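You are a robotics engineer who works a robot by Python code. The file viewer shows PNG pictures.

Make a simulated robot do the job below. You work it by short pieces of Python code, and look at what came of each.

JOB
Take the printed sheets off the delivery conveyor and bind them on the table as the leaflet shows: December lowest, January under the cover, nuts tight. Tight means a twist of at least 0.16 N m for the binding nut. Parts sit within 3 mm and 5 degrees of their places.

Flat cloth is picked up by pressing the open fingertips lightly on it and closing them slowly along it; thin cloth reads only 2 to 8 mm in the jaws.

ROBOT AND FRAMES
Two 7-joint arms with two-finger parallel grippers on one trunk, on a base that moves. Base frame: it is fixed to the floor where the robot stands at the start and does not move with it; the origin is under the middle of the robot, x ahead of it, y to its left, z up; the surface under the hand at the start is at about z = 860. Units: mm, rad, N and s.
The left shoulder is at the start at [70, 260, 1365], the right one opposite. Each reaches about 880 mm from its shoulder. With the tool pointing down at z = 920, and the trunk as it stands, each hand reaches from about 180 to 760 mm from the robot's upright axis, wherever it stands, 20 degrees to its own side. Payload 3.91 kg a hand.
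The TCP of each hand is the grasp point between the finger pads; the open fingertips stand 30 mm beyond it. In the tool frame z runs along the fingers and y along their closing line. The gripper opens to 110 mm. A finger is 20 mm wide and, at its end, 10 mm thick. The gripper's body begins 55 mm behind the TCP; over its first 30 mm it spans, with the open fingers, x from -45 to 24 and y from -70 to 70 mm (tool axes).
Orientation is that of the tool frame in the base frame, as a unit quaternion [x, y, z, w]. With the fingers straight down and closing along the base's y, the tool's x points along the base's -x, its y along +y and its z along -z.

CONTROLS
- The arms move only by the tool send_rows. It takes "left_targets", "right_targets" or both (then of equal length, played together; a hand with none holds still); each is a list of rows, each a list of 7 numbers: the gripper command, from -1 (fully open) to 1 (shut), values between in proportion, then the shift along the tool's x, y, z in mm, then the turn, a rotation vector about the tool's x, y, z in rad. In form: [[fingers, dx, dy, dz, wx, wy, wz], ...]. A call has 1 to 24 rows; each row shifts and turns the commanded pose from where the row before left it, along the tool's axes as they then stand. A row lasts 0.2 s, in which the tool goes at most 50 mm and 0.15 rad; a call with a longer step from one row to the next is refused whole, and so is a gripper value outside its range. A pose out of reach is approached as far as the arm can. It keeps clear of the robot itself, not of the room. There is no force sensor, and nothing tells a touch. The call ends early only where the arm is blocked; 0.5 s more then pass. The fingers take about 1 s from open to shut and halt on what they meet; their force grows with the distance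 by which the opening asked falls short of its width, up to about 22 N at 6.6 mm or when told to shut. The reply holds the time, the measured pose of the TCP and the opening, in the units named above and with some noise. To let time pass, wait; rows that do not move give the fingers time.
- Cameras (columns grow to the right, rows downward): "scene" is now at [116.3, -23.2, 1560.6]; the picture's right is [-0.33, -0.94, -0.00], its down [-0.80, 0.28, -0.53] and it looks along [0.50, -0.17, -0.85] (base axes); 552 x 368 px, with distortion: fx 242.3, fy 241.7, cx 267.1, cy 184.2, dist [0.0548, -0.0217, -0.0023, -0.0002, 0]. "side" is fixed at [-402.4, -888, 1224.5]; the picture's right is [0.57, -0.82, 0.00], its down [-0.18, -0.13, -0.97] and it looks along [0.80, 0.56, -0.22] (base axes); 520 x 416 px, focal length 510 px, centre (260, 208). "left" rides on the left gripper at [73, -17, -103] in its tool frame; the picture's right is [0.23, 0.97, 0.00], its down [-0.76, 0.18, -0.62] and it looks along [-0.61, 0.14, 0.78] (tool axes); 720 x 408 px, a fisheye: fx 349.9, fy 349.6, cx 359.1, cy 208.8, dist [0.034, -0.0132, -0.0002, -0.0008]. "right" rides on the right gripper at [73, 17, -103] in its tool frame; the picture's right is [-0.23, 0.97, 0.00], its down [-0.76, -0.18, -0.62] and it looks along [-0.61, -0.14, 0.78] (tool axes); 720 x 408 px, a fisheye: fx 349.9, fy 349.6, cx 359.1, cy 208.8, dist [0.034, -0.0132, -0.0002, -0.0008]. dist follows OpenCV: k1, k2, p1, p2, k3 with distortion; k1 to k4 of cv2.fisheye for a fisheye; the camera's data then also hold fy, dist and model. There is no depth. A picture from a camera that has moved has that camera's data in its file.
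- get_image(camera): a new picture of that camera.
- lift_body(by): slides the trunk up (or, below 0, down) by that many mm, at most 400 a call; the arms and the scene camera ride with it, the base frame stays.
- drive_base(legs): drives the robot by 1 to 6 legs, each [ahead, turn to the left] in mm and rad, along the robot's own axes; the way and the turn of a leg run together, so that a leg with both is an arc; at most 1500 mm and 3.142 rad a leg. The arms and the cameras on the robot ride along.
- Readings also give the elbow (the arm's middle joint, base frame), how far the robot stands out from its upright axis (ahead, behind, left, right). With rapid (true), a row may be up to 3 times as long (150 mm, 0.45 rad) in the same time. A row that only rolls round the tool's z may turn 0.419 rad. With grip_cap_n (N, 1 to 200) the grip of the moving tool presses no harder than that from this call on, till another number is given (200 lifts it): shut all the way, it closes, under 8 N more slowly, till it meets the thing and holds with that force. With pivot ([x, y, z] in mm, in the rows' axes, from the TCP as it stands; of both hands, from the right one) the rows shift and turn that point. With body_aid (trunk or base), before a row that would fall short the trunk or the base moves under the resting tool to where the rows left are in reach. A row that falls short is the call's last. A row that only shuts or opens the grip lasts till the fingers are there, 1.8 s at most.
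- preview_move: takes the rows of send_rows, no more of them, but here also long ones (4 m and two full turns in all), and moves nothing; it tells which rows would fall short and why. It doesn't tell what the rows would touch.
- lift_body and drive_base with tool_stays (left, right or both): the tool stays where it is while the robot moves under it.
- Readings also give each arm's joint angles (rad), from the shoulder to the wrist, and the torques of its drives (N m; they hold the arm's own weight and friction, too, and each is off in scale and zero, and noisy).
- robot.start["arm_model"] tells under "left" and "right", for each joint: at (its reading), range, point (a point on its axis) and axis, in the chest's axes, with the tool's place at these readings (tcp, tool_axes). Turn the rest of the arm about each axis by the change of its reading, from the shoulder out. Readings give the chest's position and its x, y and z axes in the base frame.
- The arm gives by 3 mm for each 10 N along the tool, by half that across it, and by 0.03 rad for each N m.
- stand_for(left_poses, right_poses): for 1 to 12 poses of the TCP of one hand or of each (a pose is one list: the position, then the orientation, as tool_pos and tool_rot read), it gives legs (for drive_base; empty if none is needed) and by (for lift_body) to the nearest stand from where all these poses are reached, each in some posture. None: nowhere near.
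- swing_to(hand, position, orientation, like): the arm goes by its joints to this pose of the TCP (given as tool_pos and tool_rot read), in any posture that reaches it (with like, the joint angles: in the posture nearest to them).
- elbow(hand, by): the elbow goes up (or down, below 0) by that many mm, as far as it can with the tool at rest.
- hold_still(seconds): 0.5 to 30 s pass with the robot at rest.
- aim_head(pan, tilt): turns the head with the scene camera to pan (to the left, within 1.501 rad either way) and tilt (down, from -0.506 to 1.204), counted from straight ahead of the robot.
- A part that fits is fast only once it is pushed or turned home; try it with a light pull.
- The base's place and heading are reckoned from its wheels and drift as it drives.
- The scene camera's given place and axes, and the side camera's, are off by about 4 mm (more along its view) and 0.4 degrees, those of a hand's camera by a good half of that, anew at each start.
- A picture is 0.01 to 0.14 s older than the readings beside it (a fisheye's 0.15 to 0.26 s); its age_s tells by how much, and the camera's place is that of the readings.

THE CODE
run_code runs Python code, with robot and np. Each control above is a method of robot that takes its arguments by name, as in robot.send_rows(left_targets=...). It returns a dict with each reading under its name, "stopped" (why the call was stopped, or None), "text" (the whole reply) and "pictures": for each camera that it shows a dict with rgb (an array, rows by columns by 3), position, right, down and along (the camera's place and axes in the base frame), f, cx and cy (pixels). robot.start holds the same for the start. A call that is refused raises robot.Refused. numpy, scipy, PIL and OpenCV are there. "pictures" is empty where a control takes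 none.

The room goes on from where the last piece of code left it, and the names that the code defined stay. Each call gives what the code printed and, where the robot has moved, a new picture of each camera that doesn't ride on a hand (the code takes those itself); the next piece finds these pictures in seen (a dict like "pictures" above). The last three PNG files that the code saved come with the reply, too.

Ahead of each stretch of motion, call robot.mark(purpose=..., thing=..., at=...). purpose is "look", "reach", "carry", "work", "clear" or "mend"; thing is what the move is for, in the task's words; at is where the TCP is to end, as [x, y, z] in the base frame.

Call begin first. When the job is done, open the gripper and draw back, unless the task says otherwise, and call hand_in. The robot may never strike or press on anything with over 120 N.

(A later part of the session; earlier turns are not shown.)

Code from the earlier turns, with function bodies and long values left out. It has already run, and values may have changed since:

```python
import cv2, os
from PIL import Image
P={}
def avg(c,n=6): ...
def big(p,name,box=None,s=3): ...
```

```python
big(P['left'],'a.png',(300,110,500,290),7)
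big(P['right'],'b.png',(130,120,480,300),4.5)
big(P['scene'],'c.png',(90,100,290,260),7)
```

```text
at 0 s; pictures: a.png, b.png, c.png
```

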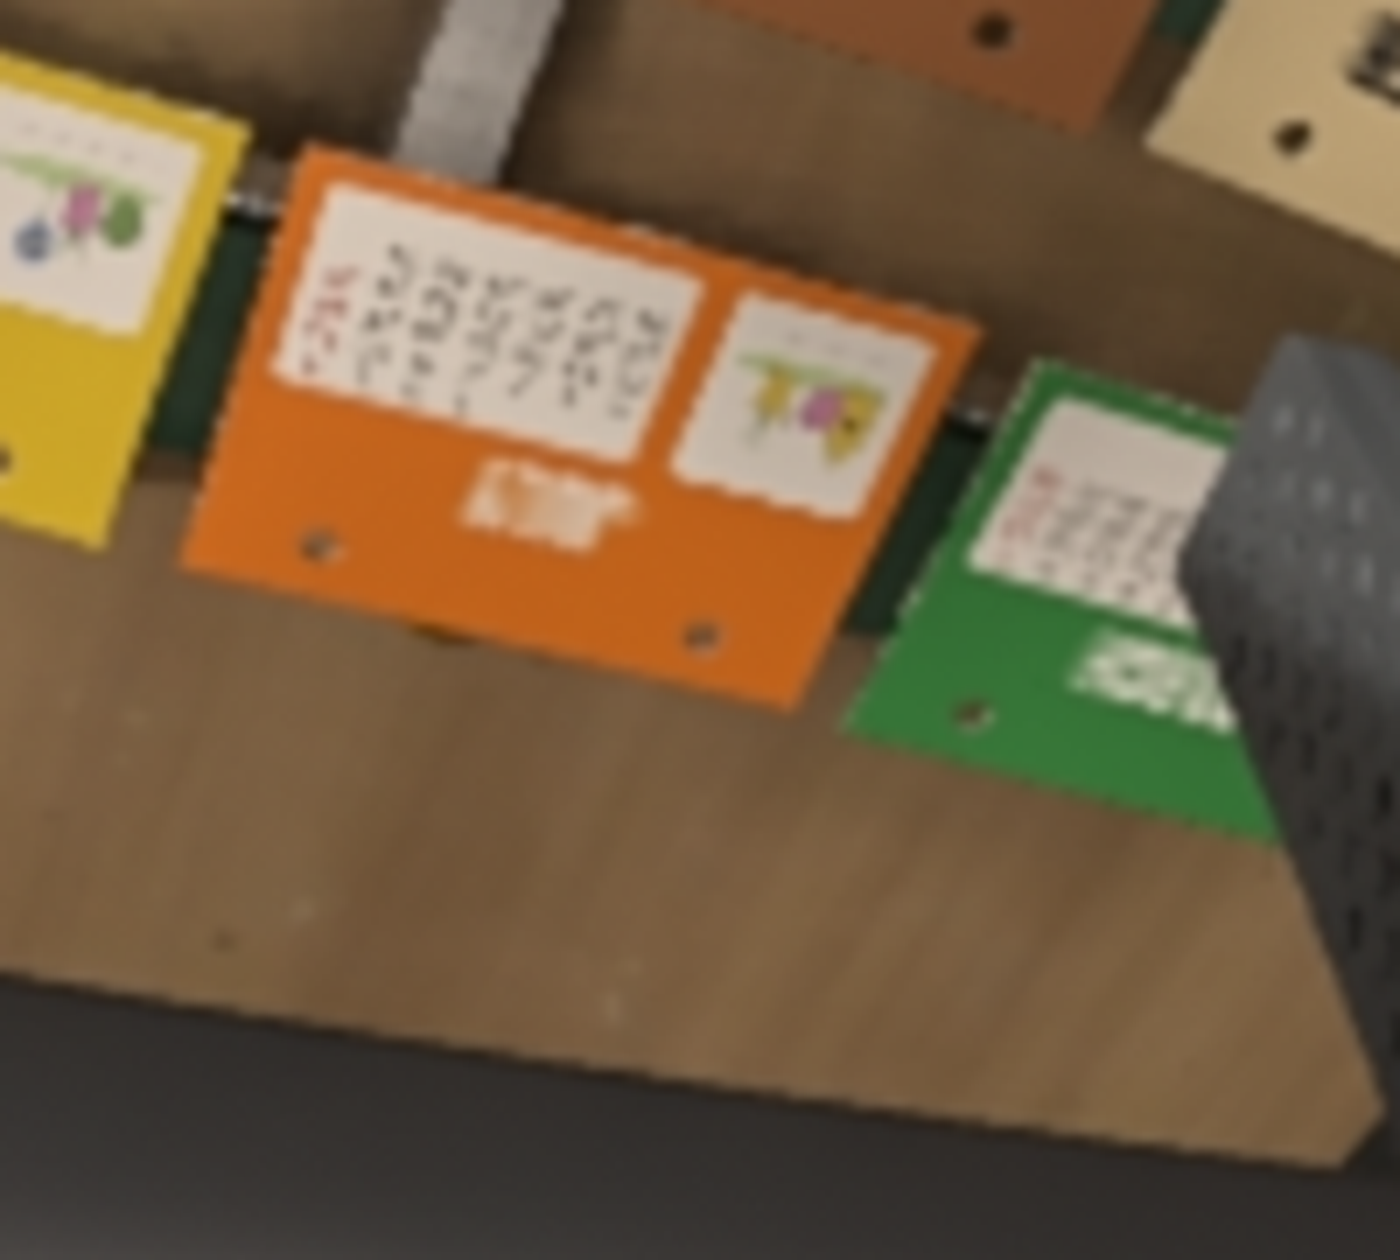

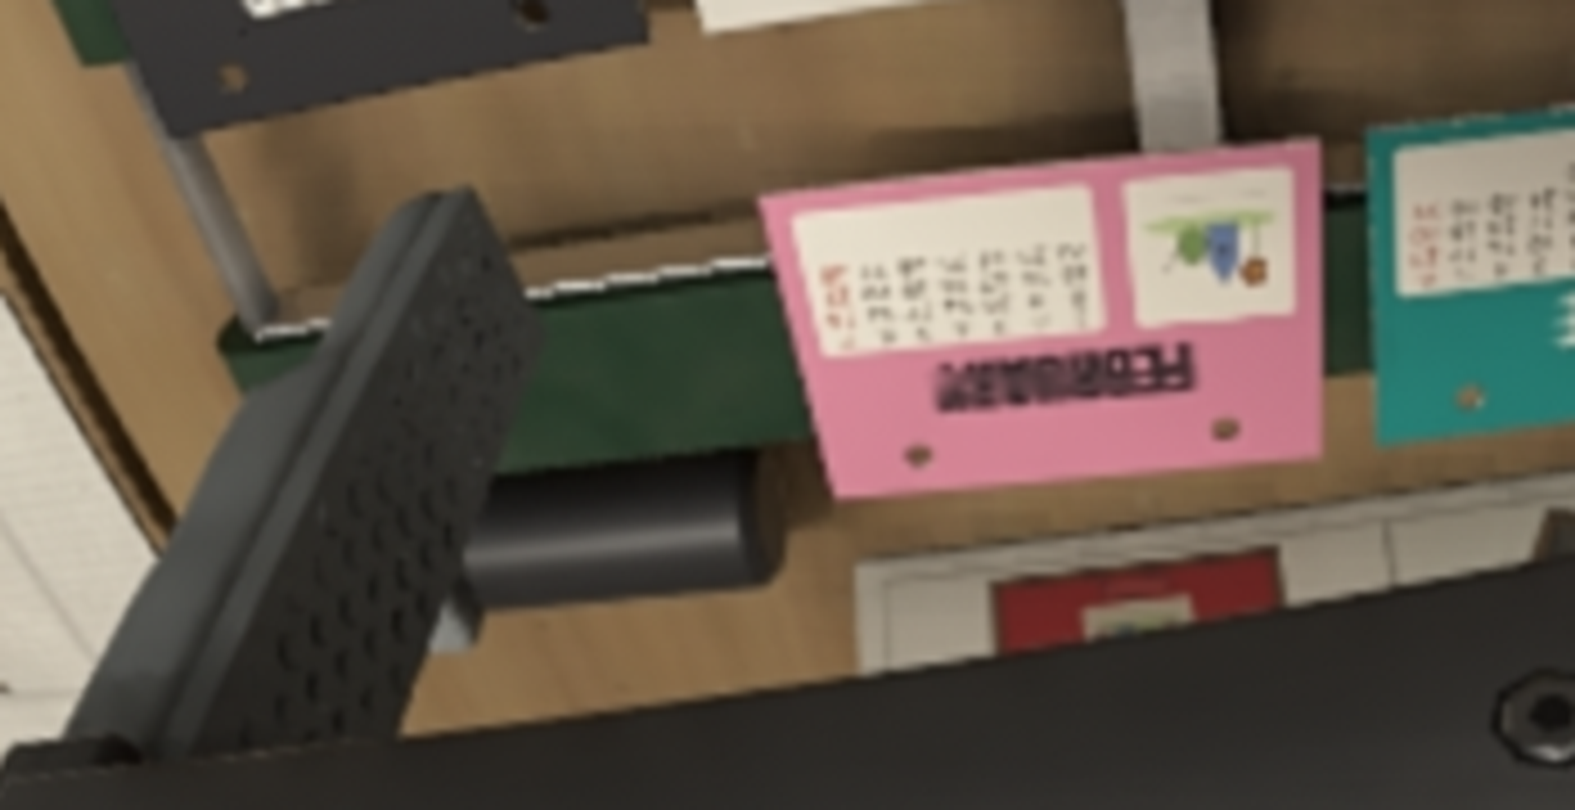

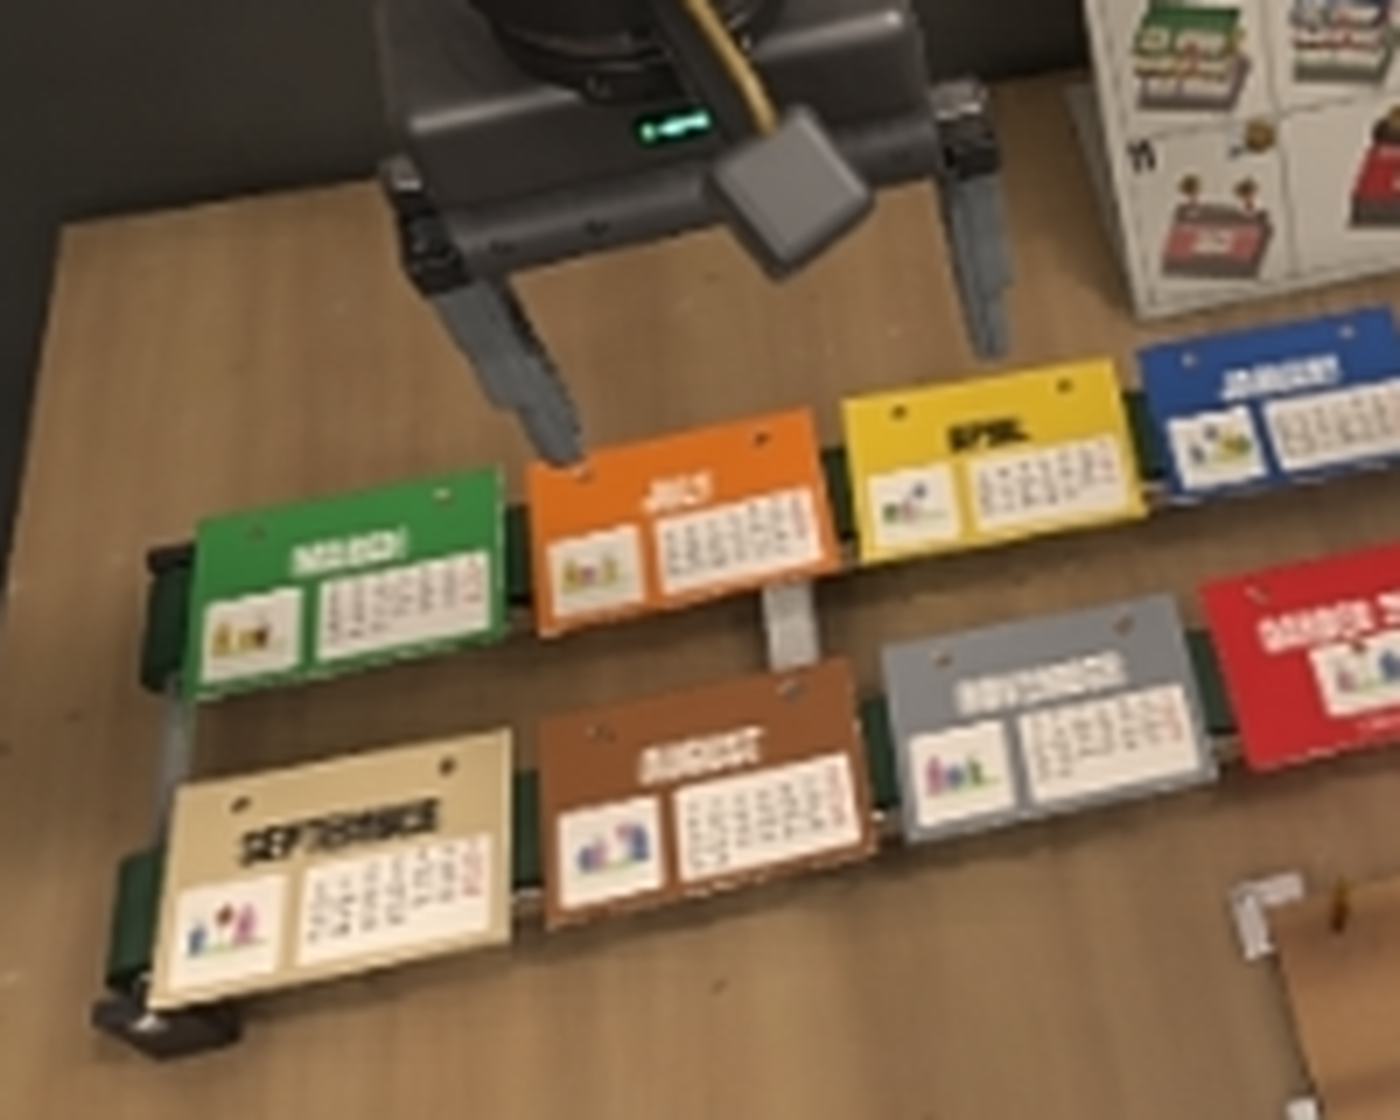

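```python
from scipy.spatial.transform import Rotation as Rot
from scipy.optimize import least_squares
def camR(p): 
    R=np.array([p['right'],p['down'],p['along']],float)
    u,s,vt=np.linalg.svd(R); return u@vt
def proj(p,X):
    X=np.asarray(X,float); sh=X.shape[:-1]; X=X.reshape(-1,3)
    c=(X-p['position'])@camR(p).T
    fx=p['f']; fy=p.get('fy',fx); m=p.get('model')
    if m=='fisheye':
        r=np.hypot(c[:,0],c[:,1])+1e-12; th=np.arctan2(r,c[:,2]); k=p['dist']
        td=th*(1+k[0]*th**2+k[1]*th**4+k[2]*th**6+k[3]*th**8)
        x=c[:,0]/r*td; y=c[:,1]/r*td
    else:
        x=c[:,0]/c[:,2]; y=c[:,1]/c[:,2]
        if m=='radial':
            k1,k2,p1,p2,k3=p['dist']; r2=x*x+y*y; d=1+k1*r2+k2*r2**2+k3*r2**3
            x,y=x*d+2*p1*x*y+p2*(r2+2*x*x), y*d+p1*(r2+2*y*y)+2*p2*x*y
    return np.stack([x*fx+p['cx'],y*fy+p['cy']],-1).reshape(sh+(2,))
def ray(p,uv):
    uv=np.asarray(uv,float); sh=uv.shape[:-1]; uv=uv.reshape(-1,2)
    fx=p['f']; fy=p.get('fy',fx); m=p.get('model')
    x=(uv[:,0]-p['cx'])/fx; y=(uv[:,1]-p['cy'])/fy
    if m=='fisheye':
        td=np.hypot(x,y)+1e-12; th=td.copy(); k=p['dist']
        for i in range(20): th=td/(1+k[0]*th**2+k[1]*th**4+k[2]*th**6+k[3]*th**8)
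        c=np.stack([x/td*np.sin(th),y/td*np.sin(th),np.cos(th)],-1)
    else:
        if m=='radial':
            k1,k2,p1,p2,k3=p['dist']; x0,y0=x.copy(),y.copy()
            for i in range(30):
                r2=x*x+y*y; d=1+k1*r2+k2*r2**2+k3*r2**3
                x,y=(x0-2*p1*x*y-p2*(r2+2*x*x))/d,(y0-p1*(r2+2*y*y)-2*p2*x*y)/d
        c=np.stack([x,y,np.ones_like(x)],-1); c/=np.linalg.norm(c,axis=1)[:,None]
    return (c@camR(p)).reshape(sh+(3,))
def onz(p,uv,z):
    d=ray(p,uv); t=(z-p['position'][2])/d[...,2]; return p['position']+d*t[...,None]
def tri(obs):
    A=np.zeros((3,3)); b=np.zeros(3)
    for p,uv in obs:
        d=ray(p,uv); M=np.eye(3)-np.outer(d,d); A+=M; b+=M@p['position']
    X=np.linalg.solve(A,b); return X,[np.round(proj(p,X)-uv,1) for p,uv in obs]
def ortho(p,z,xr,yr,s=2,grid=50,name=None):
    # picture: up=+x, left=+y
    xs=np.arange(xr[1],xr[0],-1/s); ys=np.arange(yr[1],yr[0],-1/s)
    Y,X=np.meshgrid(ys,xs); uv=proj(p,np.stack([X,Y,np.full_like(X,z)],-1)).astype(np.float32)
    im=cv2.remap(p['rgb'],uv[...,0],uv[...,1],cv2.INTER_CUBIC)
    if grid:
        im=im.copy(); ov=im.copy()
        for x in np.arange(np.ceil(xr[0]/grid)*grid,xr[1],grid):
            r=int(round((xr[1]-x)*s)); cv2.line(ov,(0,r),(im.shape[1],r),(0,255,255),1); cv2.putText(im,str(int(x)),(2,r-2),0,0.45,(255,255,0),1); cv2.putText(ov,str(int(x)),(2,r-2),0,0.45,(255,255,0),1)
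        for y in np.arange(np.ceil(yr[0]/grid)*grid,yr[1],grid):
            c=int(round((yr[1]-y)*s)); cv2.line(ov,(c,0),(c,im.shape[0]),(0,255,255),1); cv2.putText(im,str(int(y)),(c+2,12),0,0.45,(255,255,0),1); cv2.putText(ov,str(int(y)),(c+2,12),0,0.45,(255,255,0),1)
        im=cv2.addWeighted(im,0.65,ov,0.35,0)
    if name: Image.fromarray(im).save(name)
    return im
np.set_printoptions(precision=2,suppress=True,linewidth=160)
# rough triangulations
S,D,L,R_=P['scene'],P['side'],P['left'],P['right']
h=lambda u,v,s,o=(0,0): np.array([(u+.5)/s-.5+o[0],(v+.5)/s-.5+o[1]])
print('post L base',tri([(S,h(248,343,8,(250,190))),(D,h(567,463,5,(70,170)))]))
print('post R base',tri([(S,h(452,295,8,(250,190))),(D,h(698,503,5,(70,170)))]))
print('post L top',tri([(S,h(256,285,8,(250,190))),(D,h(562,357,5,(70,170)))]))
print('post R top',tri([(S,h(468,240,8,(250,190))),(D,h(694,394,5,(70,170)))]))
print('washer1',tri([(S,h(1222,195,8,(250,190))),(D,h(1255,703,5,(70,170)))]))
print('washer2',tri([(S,h(1320,172,8,(250,190))),(D,h(1362,737,5,(70,170)))]))
print('bar h1',tri([(S,h(863,272,8,(250,190))),(D,h(908,570,5,(70,170)))]))
print('bar h2',tri([(S,h(1064,224,8,(250,190))),(D,h(1083,625,5,(70,170)))]))
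print('dec hole L',tri([(R_,h(783,201,2)),(D,h(1313,401,5,(70,170)))]))
print('dec hole R',tri([(R_,h(617,223,2)),(D,h(1492,442,5,(70,170)))]))
print('cover hole L',tri([(R_,h(1285,177,2)),(L,h(420,97,2))]))
print('cover hole R',tri([(R_,h(1174,176,2)),(L,h(301,76,2))]))
```

```text
post L base (array([ 356.82, -149.83,  864.55]), [array([ 0.2, -0.5]), array([-0.7,  0.3])])
post R base (array([ 349.38, -230.28,  865.11]), [array([ 0.2, -0.5]), array([-0.7,  0.4])])
post L top (array([ 358.03, -150.34,  912.8 ]), [array([-0. ,  0.1]), array([ 0.1, -0.1])])
post R top (array([ 350.43, -229.81,  912.09]), [array([ 0.1, -0.2]), array([-0.3,  0.1])])
washer1 (array([ 288.48, -522.33,  874.55]), [array([ 0.2, -0.4]), array([-0.7,  0.5])])
washer2 (array([ 284.63, -562.85,  874.88]), [array([ 0.2, -0.4]), array([-0.7,  0.5])])
bar h1 (array([ 301.81, -372.55,  883.2 ]), [array([ 0.1, -0.3]), array([-0.5,  0.3])])
bar h2 (array([ 294.36, -452.71,  883.66]), [array([ 0.1, -0.2]), array([-0.4,  0.2])])
dec hole L (array([ 471.6 , -450.95,  918.57]), [array([ 1.4, -1.3]), array([ 0.9, -0.1])])
dec hole R (array([ 464.07, -529.84,  919.06]), [array([ 1.2, -1.4]), array([ 0.9, -0.3])])
cover hole L (array([ 495.81, -169.07,  921.97]), [array([-0. ,  0.2]), array([ 0. , -0.2])])
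cover hole R (array([ 489.47, -248.49,  921.69]), [array([0. , 0.4]), array([ 0.1, -0.4])])
at 0 s; pictures: none, as the robot has not moved
```

```python
ortho(S,920,(220,720),(-750,350),1.5,name='a.png')
ortho(R_,920,(330,720),(-720,-100),2.5,name='b.png')
ortho(L,920,(380,720),(-350,350),2.3,name='c.png');
```

```text
at 0 s; pictures: a.png, b.png, c.png
```

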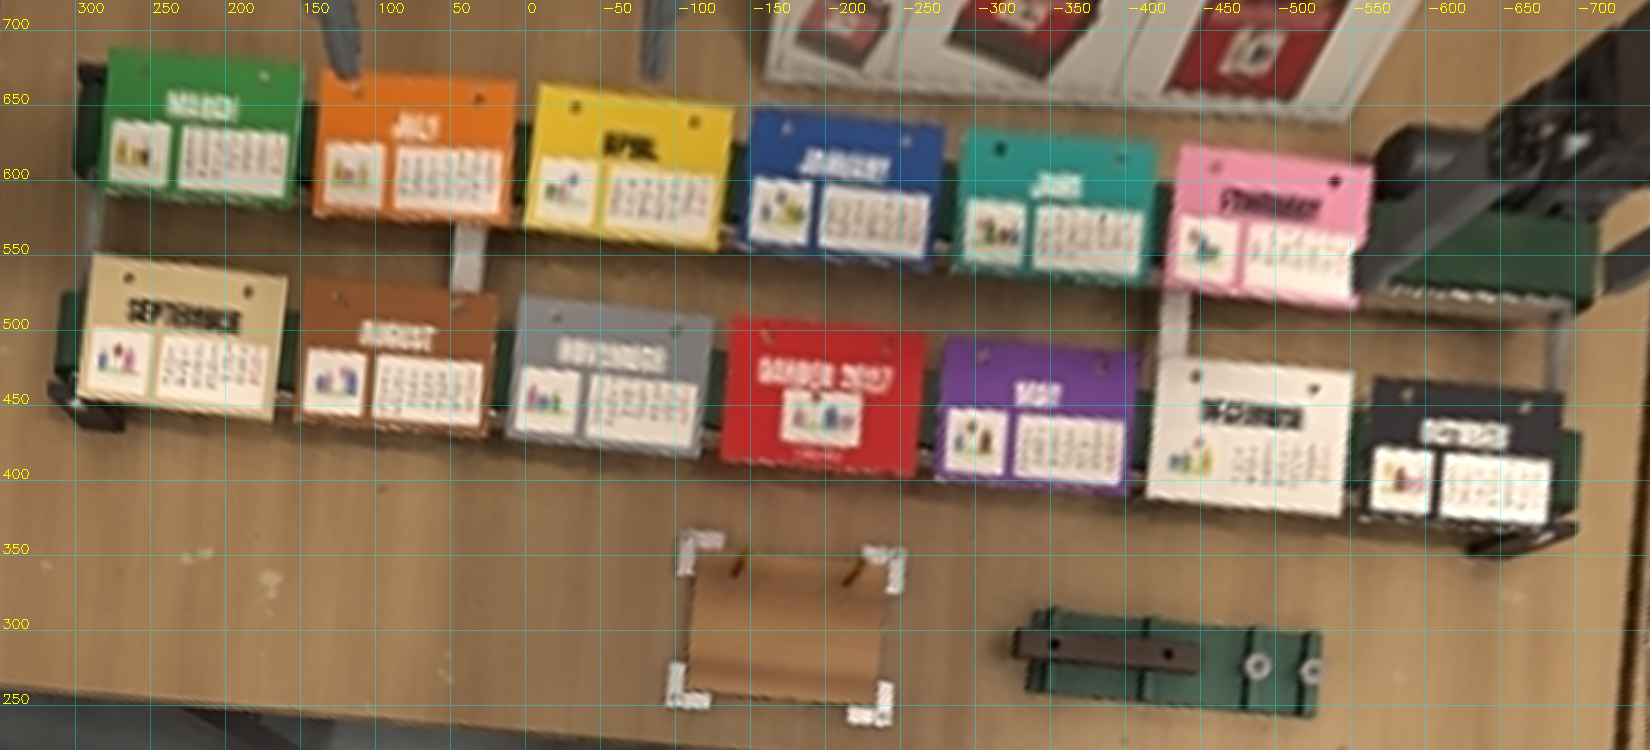

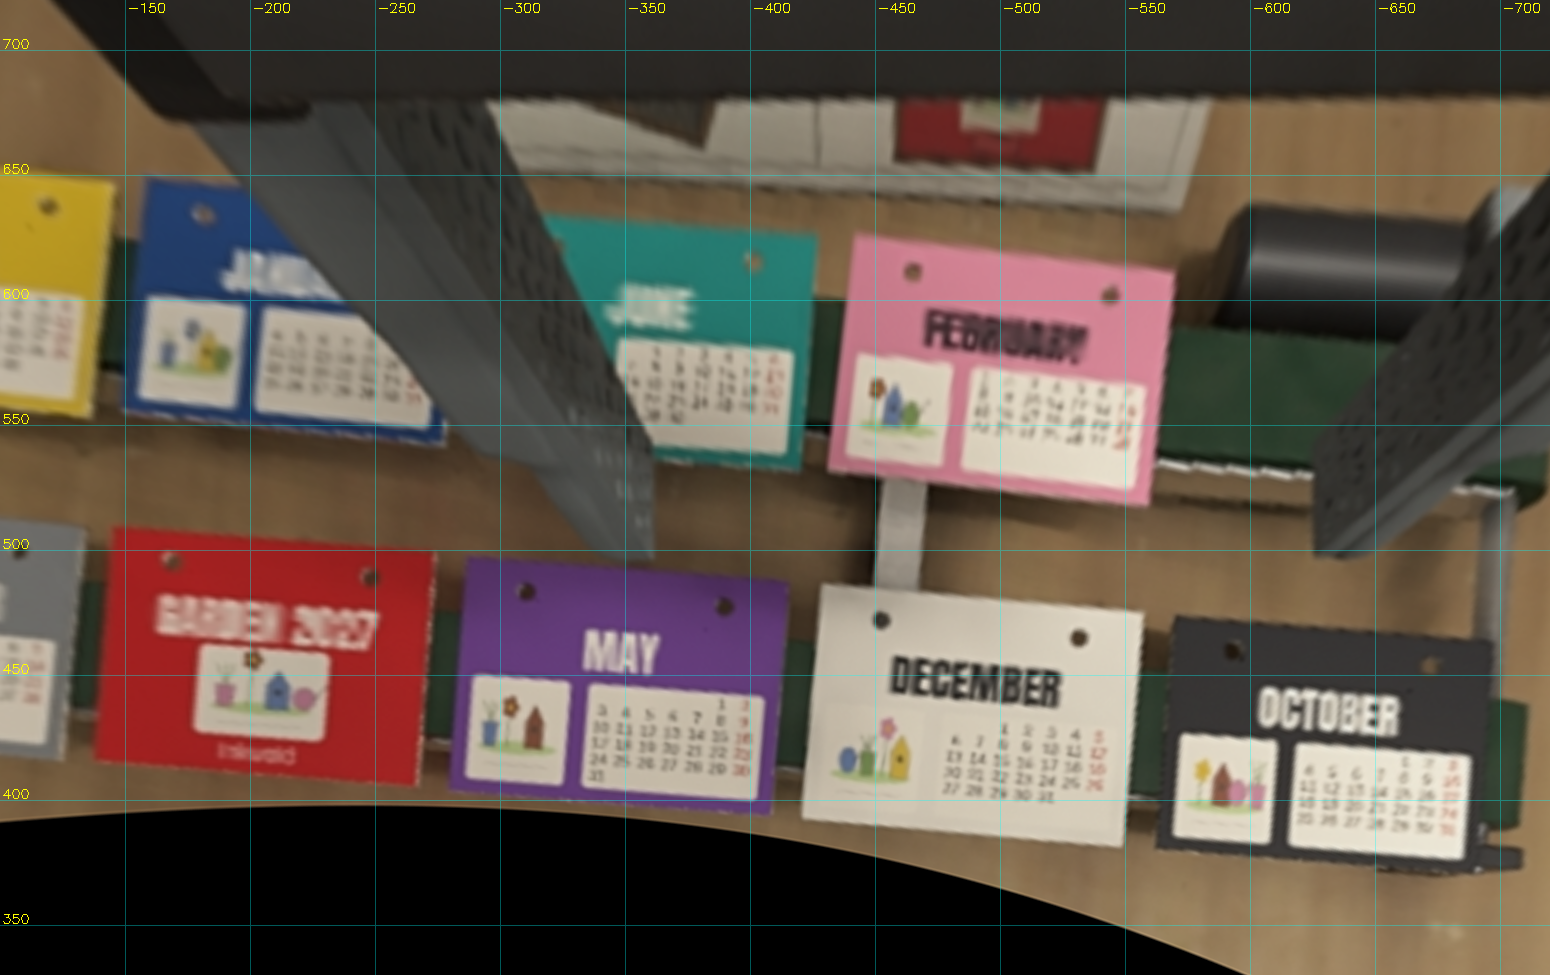

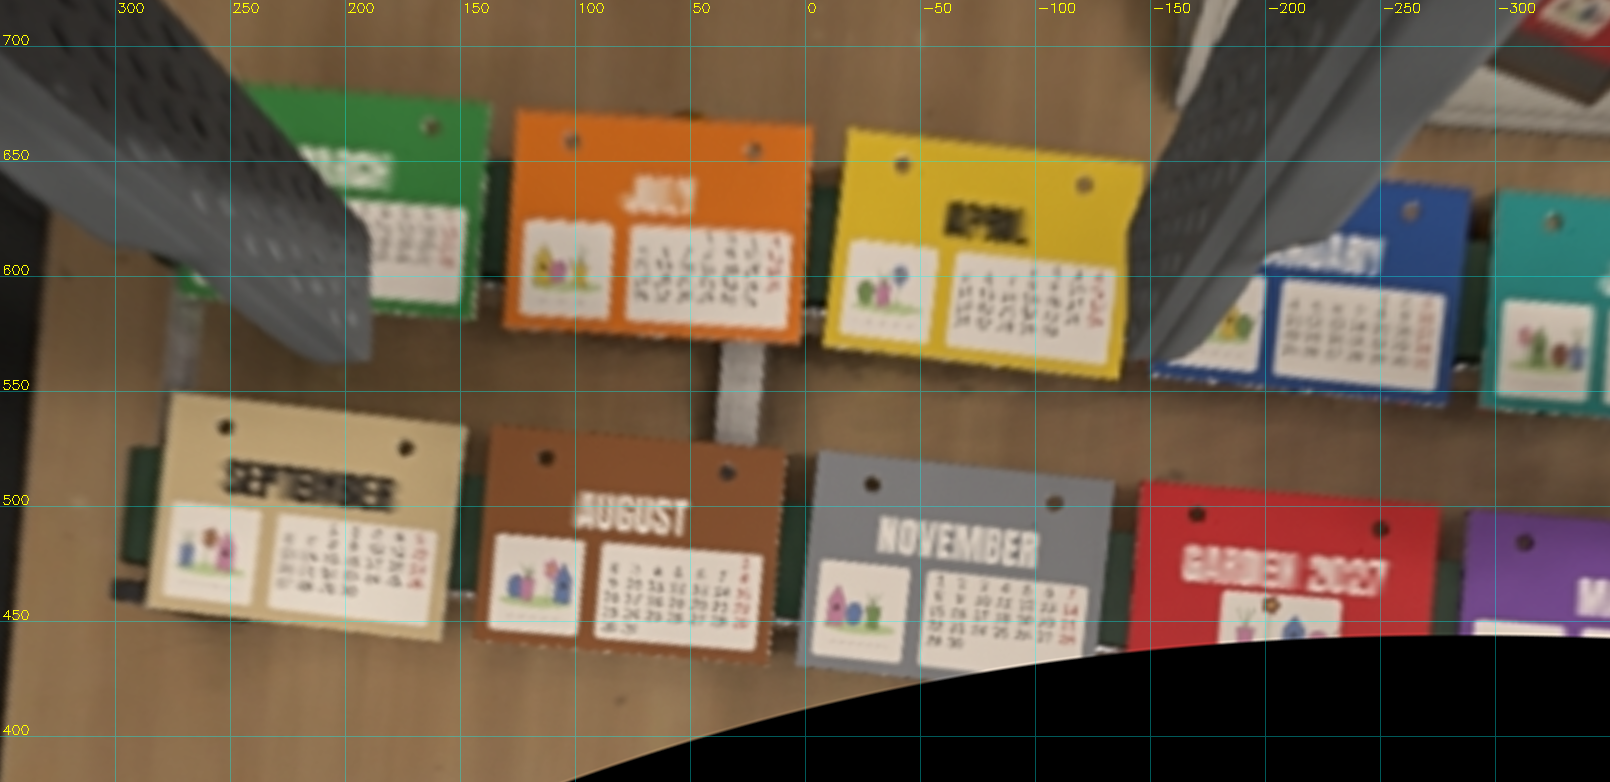

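```python
for i in range(5):
    r=robot.get_image(camera='right')
    print(r['t'],r['right_tool_pos'],r['right_tool_rot'],r['right_finger_gap'],r['pictures']['right']['position'],r['pictures']['right']['along'], r['left_tool_pos'])
print(r.keys()); print(r['text'])
def Rdown(yaw):
    # yaw = direction (deg) of the tool's x in the base plane
    a=np.radians(yaw); x=np.array([np.cos(a),np.sin(a),0]); z=np.array([0,0,-1.]); return np.stack([x,np.cross(z,x),z],1)
def rel_row(p0,R0,p1,R1,g):
    return [float(g)]+list(map(float,R0.T@(np.asarray(p1)-p0)))+list(map(float,Rot.from_matrix(R0.T@R1).as_rotvec()))
def meas(r,hand): return np.array(r[hand+'_tool_pos'],float),Rot.from_quat(r[hand+'_tool_rot']).as_matrix()
def preview(hand,poses,r=None):
    r=r or robot.get_image(camera='side'); p,R=meas(r,hand); rows=[]
    for q,Q in poses:
        rows.append(rel_row(p,R,q,Q,-1)); p,R=np.asarray(q,float),Q
    o=robot.preview_move(**{hand+'_targets':rows}); return o
o=preview('right',[([433,-488,1010],Rdown(-95)),([433,-488,945],Rdown(-95)),([433,-488,990],Rdown(-95)),([320,-195,980],Rdown(-95)),([320,-195,892],Rdown(-95)),([320,-195,990],Rdown(-95)),([420,-630,990],Rdown(-95)),([420,-630,945],Rdown(-95)),([570,-500,945],Rdown(-95)),([585,-358,945],Rdown(-95)),([595,-215,945],Rdown(-95))])
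print(o)
o=preview('left',[([472,-65,1010],Rdown(-95)),([472,-65,945],Rdown(-95)),([320,-195,980],Rdown(-95)),([320,-195,892],Rdown(-95)),([320,-195,990],Rdown(-95)),([495,215,945],Rdown(-95)),([630,205,945],Rdown(-95)),([610,-75,945],Rdown(-95)),([720,60,900],Rdown(-95))])
print(o)
```

```text
Traceback (most recent call last):
  File "code7", line 4, in <module>
    print(r['t'],r['right_tool_pos'],r['right_tool_rot'],r['right_finger_gap'],r['pictures']['right']['position'],r['pictures']['right']['along'], r['left_tool_pos'])
          ~^^^^^
KeyError: 't'
at 0 s; pictures: none, as the robot has not moved
```

```python
r=robot.get_image(camera='right'); print(r.keys()); print(r['text'])
for i in range(3):
    p=robot.get_image(camera='right')['pictures']['right']; print(p['position'],p['along']*100)
def Rdown(yaw):
    a=np.radians(yaw); x=np.array([np.cos(a),np.sin(a),0]); z=np.array([0,0,-1.]); return np.stack([x,np.cross(z,x),z],1)
def rel_row(p0,R0,p1,R1,g):
    return [float(g)]+list(map(float,R0.T@(np.asarray(p1)-p0)))+list(map(float,Rot.from_matrix(R0.T@R1).as_rotvec()))
def meas(r,hand): return np.array(r[hand+'_tool_pos'],float),Rot.from_quat(r[hand+'_tool_rot']).as_matrix()
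LAST=dict(robot.start)
def preview(hand,poses):
    p,R=meas(LAST,hand); rows=[]
    for q,Q in poses:
        rows.append(rel_row(p,R,q,Q,-1)); p,R=np.asarray(q,float),Q
    o=robot.preview_move(**{hand+'_targets':rows}); return o
o=preview('right',[([433,-488,1010],Rdown(-95)),([433,-488,945],Rdown(-95)),([433,-488,990],Rdown(-95)),([320,-195,980],Rdown(-95)),([320,-195,892],Rdown(-95)),([320,-195,990],Rdown(-95)),([420,-630,990],Rdown(-95)),([420,-630,945],Rdown(-95)),([570,-500,945],Rdown(-95)),([585,-358,945],Rdown(-95)),([595,-215,945],Rdown(-95))])
print(o)
o=preview('left',[([472,-65,1010],Rdown(-95)),([472,-65,945],Rdown(-95)),([320,-195,980],Rdown(-95)),([320,-195,892],Rdown(-95)),([320,-195,990],Rdown(-95)),([495,215,945],Rdown(-95)),([630,205,945],Rdown(-95)),([610,-75,945],Rdown(-95)),([720,60,900],Rdown(-95))])
print(o)
```

```text
dict_keys(['stopped', 'text', 'taken', 'pictures'])
taken
[ 351.1 -455.2 1230.4] [ 60.57 -14.09 -78.31]
[ 351.1 -455.2 1230.4] [ 60.57 -14.09 -78.31]
[ 351.1 -455.2 1230.4] [ 60.57 -14.09 -78.31]
{'stopped': None, 'text': 'right hand would fall short: row 2, 4, 5, 6, 7, 8, 9, 10, 11 (row 2: joint 1 at its end (1 is at the shoulder); short by 21.0 mm and 0.0 rad; another posture of the arm reaches the last pose; with body_aid the robot looks for a place from which the rows are in reach)', 'right hand would fall short': 'row 2, 4, 5, 6, 7, 8, 9, 10, 11 (row 2: joint 1 at its end (1 is at the shoulder); short by 21.0 mm and 0.0 rad; another posture of the arm reaches the last pose; with body_aid the robot looks for a place from which the rows are in reach)', 'pictures': {}}
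{'stopped': None, 'text': 'left hand would fall short: row 3, 4, 5, 8, 9 (row 3: joint 2, 5 at its end (1 is at the shoulder); short by 71.0 mm and 0.0 rad; the last pose is in reach with the trunk moved by -150.0 mm; with body_aid the robot looks for a place from which the rows are in reach)', 'left hand would fall short': 'row 3, 4, 5, 8, 9 (row 3: joint 2, 5 at its end (1 is at the shoulder); short by 71.0 mm and 0.0 rad; the last pose is in reach with the trunk moved by -150.0 mm; with body_aid the robot looks for a place from which the rows are in reach)', 'pictures': {}}
at 0 s; pictures: scene, side
```

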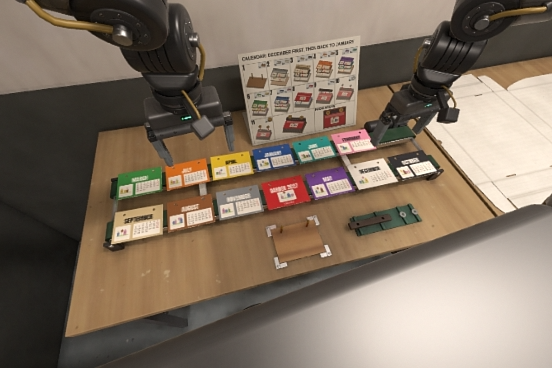

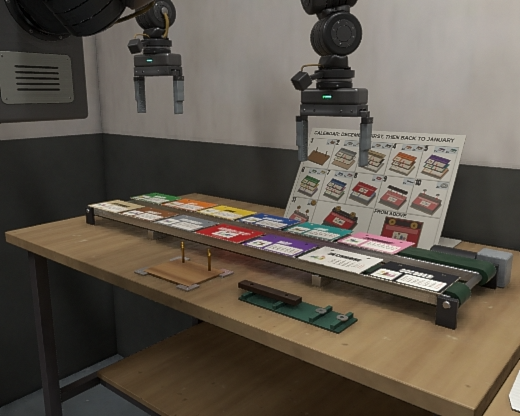

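```python
AM=robot.start['arm_model']
def rodr(a,t):
    K=np.array([[0,-a[2],a[1]],[a[2],0,-a[0]],[-a[1],a[0],0]]); return np.eye(3)+np.sin(t)*K+(1-np.cos(t))*K@K
MM={h_:dict(at=np.array(AM[h_]['at']),rg=np.array(AM[h_]['range']),pt=np.array(AM[h_]['point']),ax=np.array(AM[h_]['axis'])/np.linalg.norm(AM[h_]['axis'],axis=1)[:,None],tcp=np.array(AM[h_]['tcp']),T=np.array(AM[h_]['tool_axes']).T) for h_ in AM}
def fk(hand,q,full=False):
    m=MM[hand]; R=np.eye(3); t=np.zeros(3); pts=[]; axs=[]
    for i in range(7):
        pts.append(R@m['pt'][i]+t); axs.append(R@m['ax'][i])
        Ri=rodr(m['ax'][i],q[i]-m['at'][i]); ti=m['pt'][i]-Ri@m['pt'][i]
        t=R@ti+t; R=R@Ri
    p=R@m['tcp']+t; T=R@m['T']
    return (p,T,np.array(pts),np.array(axs)) if full else (p,T)
def jac(p,pts,axs): return np.vstack([np.cross(axs,p-pts).T/300,axs.T])
def ik(hand,pos,Rt,q0,chest,iters=60,margin=0.0,center=0.0):
    m=MM[hand]; q=np.array(q0,float); tgt=np.asarray(pos,float)-chest
    lo=m['rg'][:,0]+margin; hi=m['rg'][:,1]-margin
    for it in range(iters):
        p,T,pts,axs=fk(hand,q,True)
        e=np.r_[(tgt-p)/300,cv2.Rodrigues(Rt@T.T)[0].ravel()]
        if np.linalg.norm(e)<1e-4 and (center==0 or it>iters-3): break
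        J=jac(p,pts,axs); W=np.ones(7)
        for k in range(3):
            Jw=J*W; dq=W*(Jw.T@np.linalg.solve(Jw@Jw.T+1e-4*np.eye(6),e))
            bad=((q+dq<lo)&(dq<0))|((q+dq>hi)&(dq>0))
            if not (bad&(W>0)).any(): break
            W[bad]=0
        if center and it<iters-6:
            n=np.linalg.svd(J)[2][-1]; g=-(1/(hi-q+0.05)**2-1/(q-lo+0.05)**2); dq=dq+n*np.clip(center*(n@g),-0.05,0.05)
        s=np.abs(dq).max(); 
        if s>0.4: dq*=0.4/s
        q=np.clip(q+dq,lo,hi)
    p,T,pts,axs=fk(hand,q,True)
    err=np.linalg.norm(tgt-p)+300*np.linalg.norm(cv2.Rodrigues(Rt@T.T)[0])
    return q,err,pts+chest
def marg(hand,q): m=MM[hand]['rg']; return np.minimum(q-m[:,0],m[:,1]-q)
rng=np.random.default_rng(0)
def sols(hand,pos,Rt,chest,n=25):
    out=[]; m=MM[hand]['rg']
    for i in range(n):
        q,e,pts=ik(hand,pos,Rt,rng.uniform(m[:,0],m[:,1]),chest,40)
        if e<1:
            q,e,pts=ik(hand,pos,Rt,q,chest,50,center=0.02)
            if e<1 and not any(np.abs(q-o[0]).max()<0.3 for o in out): out.append((q,marg(hand,q).min(),pts[3]))
    return sorted(out,key=lambda o:-o[1])
import time; t0=time.time()
for dz in [0,-120]:
    ch=np.array([0.4,0,1365.5+dz])
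    for hand,pos in [('right',[320,-195,892]),('right',[420,-630,945]),('left',[320,-195,892]),('left',[630,205,945])]:
        print(dz,hand,pos)
        for o in sols(hand,pos,Rdown(-95),ch,20): print('   ',o[0],round(o[1],2),o[2].round())
print(time.time()-t0)
```

```text
0 right [320, -195, 892]
0 right [420, -630, 945]
    [1.52 0.39 2.15 1.33 1.01 0.08 1.47] 0.41 [ 409. -428. 1332.]
    [ 1.33  1.25 -1.83  1.31 -1.07  0.05  0.18] 0.39 [ 213. -609. 1322.]
0 left [320, -195, 892]
0 left [630, 205, 945]
    [ 1.49  0.2  -2.13  0.98 -1.04  0.23 -2.36] 0.43 [ 444.  310. 1318.]
    [ 0.65 -0.06 -0.1   1.18  0.05 -1.83  1.55] 0.17 [ 325.  236. 1085.]
-120 right [320, -195, 892]
-120 right [420, -630, 945]
    [-0.8   2.11  0.04  1.58 -0.73  0.36  0.5 ] 0.35 [ 231. -585. 1358.]
-120 left [320, -195, 892]
-120 left [630, 205, 945]
    [ 1.75  0.25 -2.18  1.22 -1.1   0.35 -2.23] 0.37 [ 440.  329. 1296.]
4.605717420578003
at 0 s; pictures: none, as the robot has not moved
```

```python
def pose7(p,R): return list(map(float,p))+list(map(float,Rot.from_matrix(R).as_quat()))
print(robot.stand_for(right_poses=[pose7([320,-195,892],Rdown(-95))])['text'])
print(robot.stand_for(left_poses=[pose7([320,-195,892],Rdown(-95))])['text'])
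def ik2(hand,pos,Rt,q0,chest,w=0.0):
    m=MM[hand]['rg']; tgt=np.asarray(pos,float)-chest; mid=m.mean(1); half=(m[:,1]-m[:,0])/2
    def f(q):
        p,T=fk(hand,q); d=np.minimum(q-m[:,0],m[:,1]-q)
        return np.r_[(p-tgt)/300,cv2.Rodrigues(T@Rt.T)[0].ravel(),w*np.exp(-d/0.25)]
    def Jf(q):
        p,T,pts,axs=fk(hand,q,True); d=np.minimum(q-m[:,0],m[:,1]-q); sg=np.where(q-m[:,0]<m[:,1]-q,1,-1)
        return np.vstack([jac(p,pts,axs),np.diag(-w*np.exp(-d/0.25)*sg/0.25)])
    s=least_squares(f,np.clip(q0,m[:,0]+1e-3,m[:,1]-1e-3),Jf,bounds=(m[:,0],m[:,1]),max_nfev=80)
    return s.x,300*np.linalg.norm(f(s.x)[:6]),fk(hand,s.x,True)[2]+chest
def sols(hand,pos,Rt,chest,n=25):
    out=[]; m=MM[hand]['rg']
    for i in range(n):
        q,e,pts=ik2(hand,pos,Rt,rng.uniform(m[:,0],m[:,1]),chest,0.02)
        if e<4 and not any(np.abs(q-o[0]).max()<0.4 for o in out): out.append((q,marg(hand,q).min(),pts[3]))
    return sorted(out,key=lambda o:-o[1])
t0=time.time()
for dz in [60,0,-120,-250]:
    ch=np.array([0.4,0,1365.5+dz])
    for hand,pos in [('right',[320,-195,892]),('right',[420,-630,945]),('left',[320,-195,892]),('left',[630,205,945])]:
        print(dz,hand,pos)
        for o in sols(hand,pos,Rdown(-95),ch,30): print('   ',o[0],round(o[1],2),o[2].round())
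print(time.time()-t0)
```

```text
legs: []
by: 0.0
legs: [[0.0, -1.571], [75.0, 0.0], [0.0, 1.571]]
by: 0.0
60 right [320, -195, 892]
    [ 1.12  0.46 -2.08  1.95 -1.02 -0.63  1.51] 0.44 [ 380. -405. 1261.]
    [-0.18  0.14 -0.39  1.99  0.27 -1.78 -1.34] 0.23 [  31. -299. 1050.]
60 right [420, -630, 945]
    [ 1.2   1.16 -1.89  1.19 -0.9   0.09  0.17] 0.56 [ 234. -594. 1352.]
    [ 1.33  0.39  2.13  1.14  1.05 -0.02  1.64] 0.41 [ 396. -428. 1328.]
    [ 0.35  0.33  0.8   1.3  -0.16 -1.77 -2.19] 0.23 [ 209. -404. 1103.]
    [ 0.47  0.45  0.37  1.    1.37 -1.78  2.89] 0.1 [ 247. -435. 1139.]
60 left [320, -195, 892]
60 left [630, 205, 945]
    [ 1.34  0.13 -2.11  0.76 -1.    0.23 -2.47] 0.45 [ 436.  284. 1325.]
    [ 0.74  0.01  0.    0.83 -0.88 -1.57  2.36] 0.41 [ 348.  263. 1167.]
    [ 1.37 -0.31  2.19  0.8   0.92  0.3  -0.74] 0.09 [ 427.  168. 1334.]
0 right [320, -195, 892]
    [ 1.31  0.43 -2.16  2.14 -1.08 -0.57  1.73] 0.37 [ 408. -394. 1257.]
    [-0.16  0.11 -0.34  2.16  0.14 -1.98 -1.26] 0.03 [  40. -292.  989.]
0 right [420, -630, 945]
    [ 1.43  1.24 -1.99  1.33 -1.02  0.08  0.21] 0.45 [ 218. -608. 1331.]
    [1.51 0.39 2.14 1.32 1.03 0.08 1.48] 0.43 [ 409. -426. 1330.]
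    [ 0.36  0.36  0.76  1.44 -0.02 -1.95 -2.29] 0.06 [ 215. -412. 1049.]
0 left [320, -195, 892]
0 left [630, 205, 945]
    [ 1.48  0.2  -2.12  0.98 -1.04  0.23 -2.36] 0.42 [ 444.  310. 1317.]
    [ 0.66 -0.05 -0.17  1.17  0.26 -1.83  1.4 ] 0.17 [ 326.  238. 1086.]
    [ 1.55 -0.36  2.32  1.04  0.88  0.34 -0.9 ] 0.04 [ 432.  148. 1337.]
-120 right [320, -195, 892]
    [ 1.69  0.36 -2.22  2.44 -1.07 -0.37  2.04] 0.07 [ 433. -369. 1270.]
-120 right [420, -630, 945]
    [1.87 0.37 2.09 1.55 0.94 0.29 1.29] 0.47 [ 403. -422. 1331.]
    [-0.81  2.09  0.07  1.57 -0.76  0.35  0.48] 0.35 [ 229. -587. 1355.]
    [ 1.96  1.3  -2.25  1.48 -1.28  0.13  0.25] 0.19 [ 193. -618. 1274.]
-120 left [320, -195, 892]
-120 left [630, 205, 945]
    [ 1.76  0.25 -2.18  1.22 -1.09  0.36 -2.23] 0.37 [ 440.  328. 1297.]
    [ 1.84 -0.4   2.4   1.26  0.93  0.44 -0.99] 0.0 [ 421.  133. 1317.]
-250 right [320, -195, 892]
-250 right [420, -630, 945]
    [2.2  0.32 2.02 1.62 0.87 0.56 1.22] 0.54 [ 361. -407. 1310.]
    [-0.46  2.18 -0.02  1.6  -0.99  0.53  0.41] 0.38 [ 194. -570. 1296.]
-250 left [320, -195, 892]
-250 left [630, 205, 945]
    [ 2.02  0.22 -2.25  1.27 -1.15  0.59 -2.21] 0.31 [ 415.  321. 1262.]
    [ 2.07 -0.38  2.4   1.28  1.09  0.62 -0.94] 0.02 [ 396.  138. 1268.]
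12.276109457015991
at 0 s; pictures: scene, side
```

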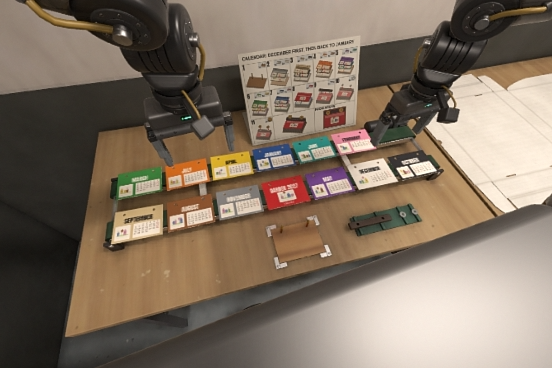

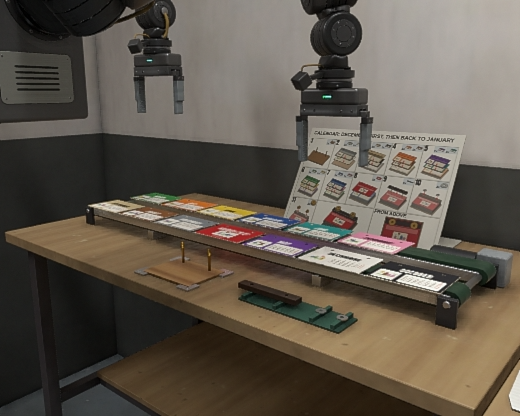

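```python
def Rz(a): return rodr(np.array([0,0,1.]),a)
def best(hand,pos,Rt,seeds,bx=0,by=0,hd=0,dz=0):
    Q=Rz(-hd); p=Q@(np.array(pos,float)-[bx,by,0]); ch=np.array([0.4,0,1365.5+dz]); b=None
    for s in seeds:
        q,e,pts=ik2(hand,p,Q@Rt,np.array(s,float),ch,0.01)
        sc=marg(hand,q).min() if e<2 else -e
        if b is None or sc>b[0]: b=(sc,q,pts[3])
    return b
sL=[[1.48,0.2,-2.12,0.98,-1.04,0.23,-1.5]]; sR=[[1.31,0.43,-2.16,2.14,-1.08,-0.57,1.0]]; sR2=[[1.5,0.39,2.14,1.32,1.03,0.08,1.48]]
LP=dict(board=[320,-195,892],boardhi=[320,-195,975],nov=[472,-65,945],sep=[495,215,945],mar=[632,203,945],apr=[610,-75,945],nut=[697,60,892])
RP=dict(board=[320,-195,892],boardhi=[320,-195,975],dec=[433,-488,945],oct=[420,-630,945],feb=[570,-500,945],jan=[595,-215,945],wash=[285,-560,900])
print(list(LP),list(RP))
for hd in [0,-0.1,-0.2,-0.3]:
  for dz in [60,0,-60]:
    print(hd,dz,'L',np.array([best('left',p,Rdown(-95),sL,hd=hd,dz=dz)[0] for p in LP.values()]),'R',np.array([best('right',p,Rdown(-95),sR,hd=hd,dz=dz)[0] for p in RP.values()]),'R2',np.array([best('right',p,Rdown(-95),sR2,hd=hd,dz=dz)[0] for p in RP.values()]))
print(robot.stand_for(left_poses=[pose7(p,Rdown(-95)) for p in LP.values()],right_poses=[pose7(p,Rdown(-95)) for p in RP.values()])['text'])
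for lean in [10,20,30]:
    Rt=rodr(np.array([1.,0,0]),-np.radians(lean))@Rdown(-95)
    print(lean,Rt[:,2],[best('left',np.array([320,-195,z])-30*Rt[:,2],Rt,sL,dz=dz)[0] for dz in (60,0) for z in (865,950)])
```

```text
['board', 'boardhi', 'nov', 'sep', 'mar', 'apr', 'nut'] ['board', 'boardhi', 'dec', 'oct', 'feb', 'jan', 'wash']
0 60 L [-16.48 -35.67   0.15   0.47   0.45 -38.65 -61.24] R [0.44 0.31 0.53 0.56 0.49 0.46 0.75] R2 [-56.89 -58.47   0.42   0.41   0.42   0.03   0.38]
0 0 L [-33.44 -40.47   0.16   0.44   0.42 -26.16 -41.88] R [0.37 0.15 0.43 0.45 0.43 0.43 0.61] R2 [-58.74 -56.4    0.41   0.43   0.42   0.     0.37]
0 -60 L [-38.84 -43.23   0.17   0.41   0.39 -17.2  -27.01] R [0.21 0.03 0.34 0.32 0.37 0.41 0.42] R2 [-57.34 -54.87   0.42   0.44   0.41   0.     0.4 ]
-0.1 60 L [  0.   -11.71   0.27   0.47   0.48  -9.9  -40.29] R [0.44 0.38 0.51 0.53 0.48 0.43 0.67] R2 [-79.   -83.18   0.32   0.42   0.42   0.     0.41]
-0.1 0 L [-10.08 -15.16   0.28   0.43   0.43   0.03 -20.9 ] R [0.4  0.23 0.44 0.44 0.42 0.42 0.55] R2 [-82.83 -82.37   0.32   0.43   0.4   -4.43   0.39]
-0.1 -60 L [-14.02 -16.77   0.29   0.4    0.4    0.1   -6.22] R [0.29 0.12 0.36 0.35 0.37 0.4  0.4 ] R2 [-82.88 -80.84   0.31   0.43   0.4  -13.36   0.41]
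-0.2 60 L [  0.04   0.02   0.39   0.48   0.49   0.16 -19.54] R [0.43 0.4  0.5  0.51 0.14 0.25 0.62] R2 [-101.63 -108.67    0.24    0.42    0.04    0.      0.43]
-0.2 0 L [0.02 0.01 0.39 0.42 0.44 0.26 0.02] R [0.4  0.32 0.44 0.44 0.4  0.35 0.51] R2 [-107.67 -109.1     0.23    0.43    0.38  -16.15    0.41]
-0.2 -60 L [0.01 0.01 0.4  0.38 0.4  0.3  0.35] R [0.37 0.21 0.38 0.36 0.35 0.38 0.4 ] R2 [-109.21 -108.24    0.22    0.42    0.37  -25.83    0.41]
-0.3 60 L [0.12 0.1  0.44 0.48 0.5  0.39 0.05] R [  0.43   0.4    0.48   0.49 -14.8   -7.     0.58] R2 [-124.27 -134.75    0.18    0.42  -16.4     0.05    0.34]
-0.3 0 L [0.11 0.09 0.43 0.42 0.44 0.41 0.45] R [0.4  0.41 0.44 0.43 0.01 0.11 0.5 ] R2 [-133.01 -136.48    0.15    0.42    0.      0.03    0.33]
-0.3 -60 L [0.09 0.09 0.43 0.36 0.39 0.4  0.41] R [0.41 0.3  0.39 0.37 0.23 0.19 0.41] R2 [-136.19 -136.21    0.14    0.41    0.22   -6.49    0.34]
legs: [[0.0, -1.107], [167.7, 0.0], [0.0, 1.107]]
by: 0.0
10 [ 0.   -0.17 -0.98] [np.float64(0.047804517513326095), np.float64(4.3667545584491485e-06), np.float64(0.009221772513882343), np.float64(3.3861802251067274e-15)]
20 [ 0.   -0.34 -0.94] [np.float64(0.19032852719323862), np.float64(0.14632737721883887), np.float64(0.1615121216317162), np.float64(0.11348784071029366)]
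30 [ 0.   -0.5  -0.87] [np.float64(0.31295901103503204), np.float64(0.2927886619749385), np.float64(0.3054784525903671), np.float64(0.25490493405053594)]
at 0 s; pictures: scene, side
```

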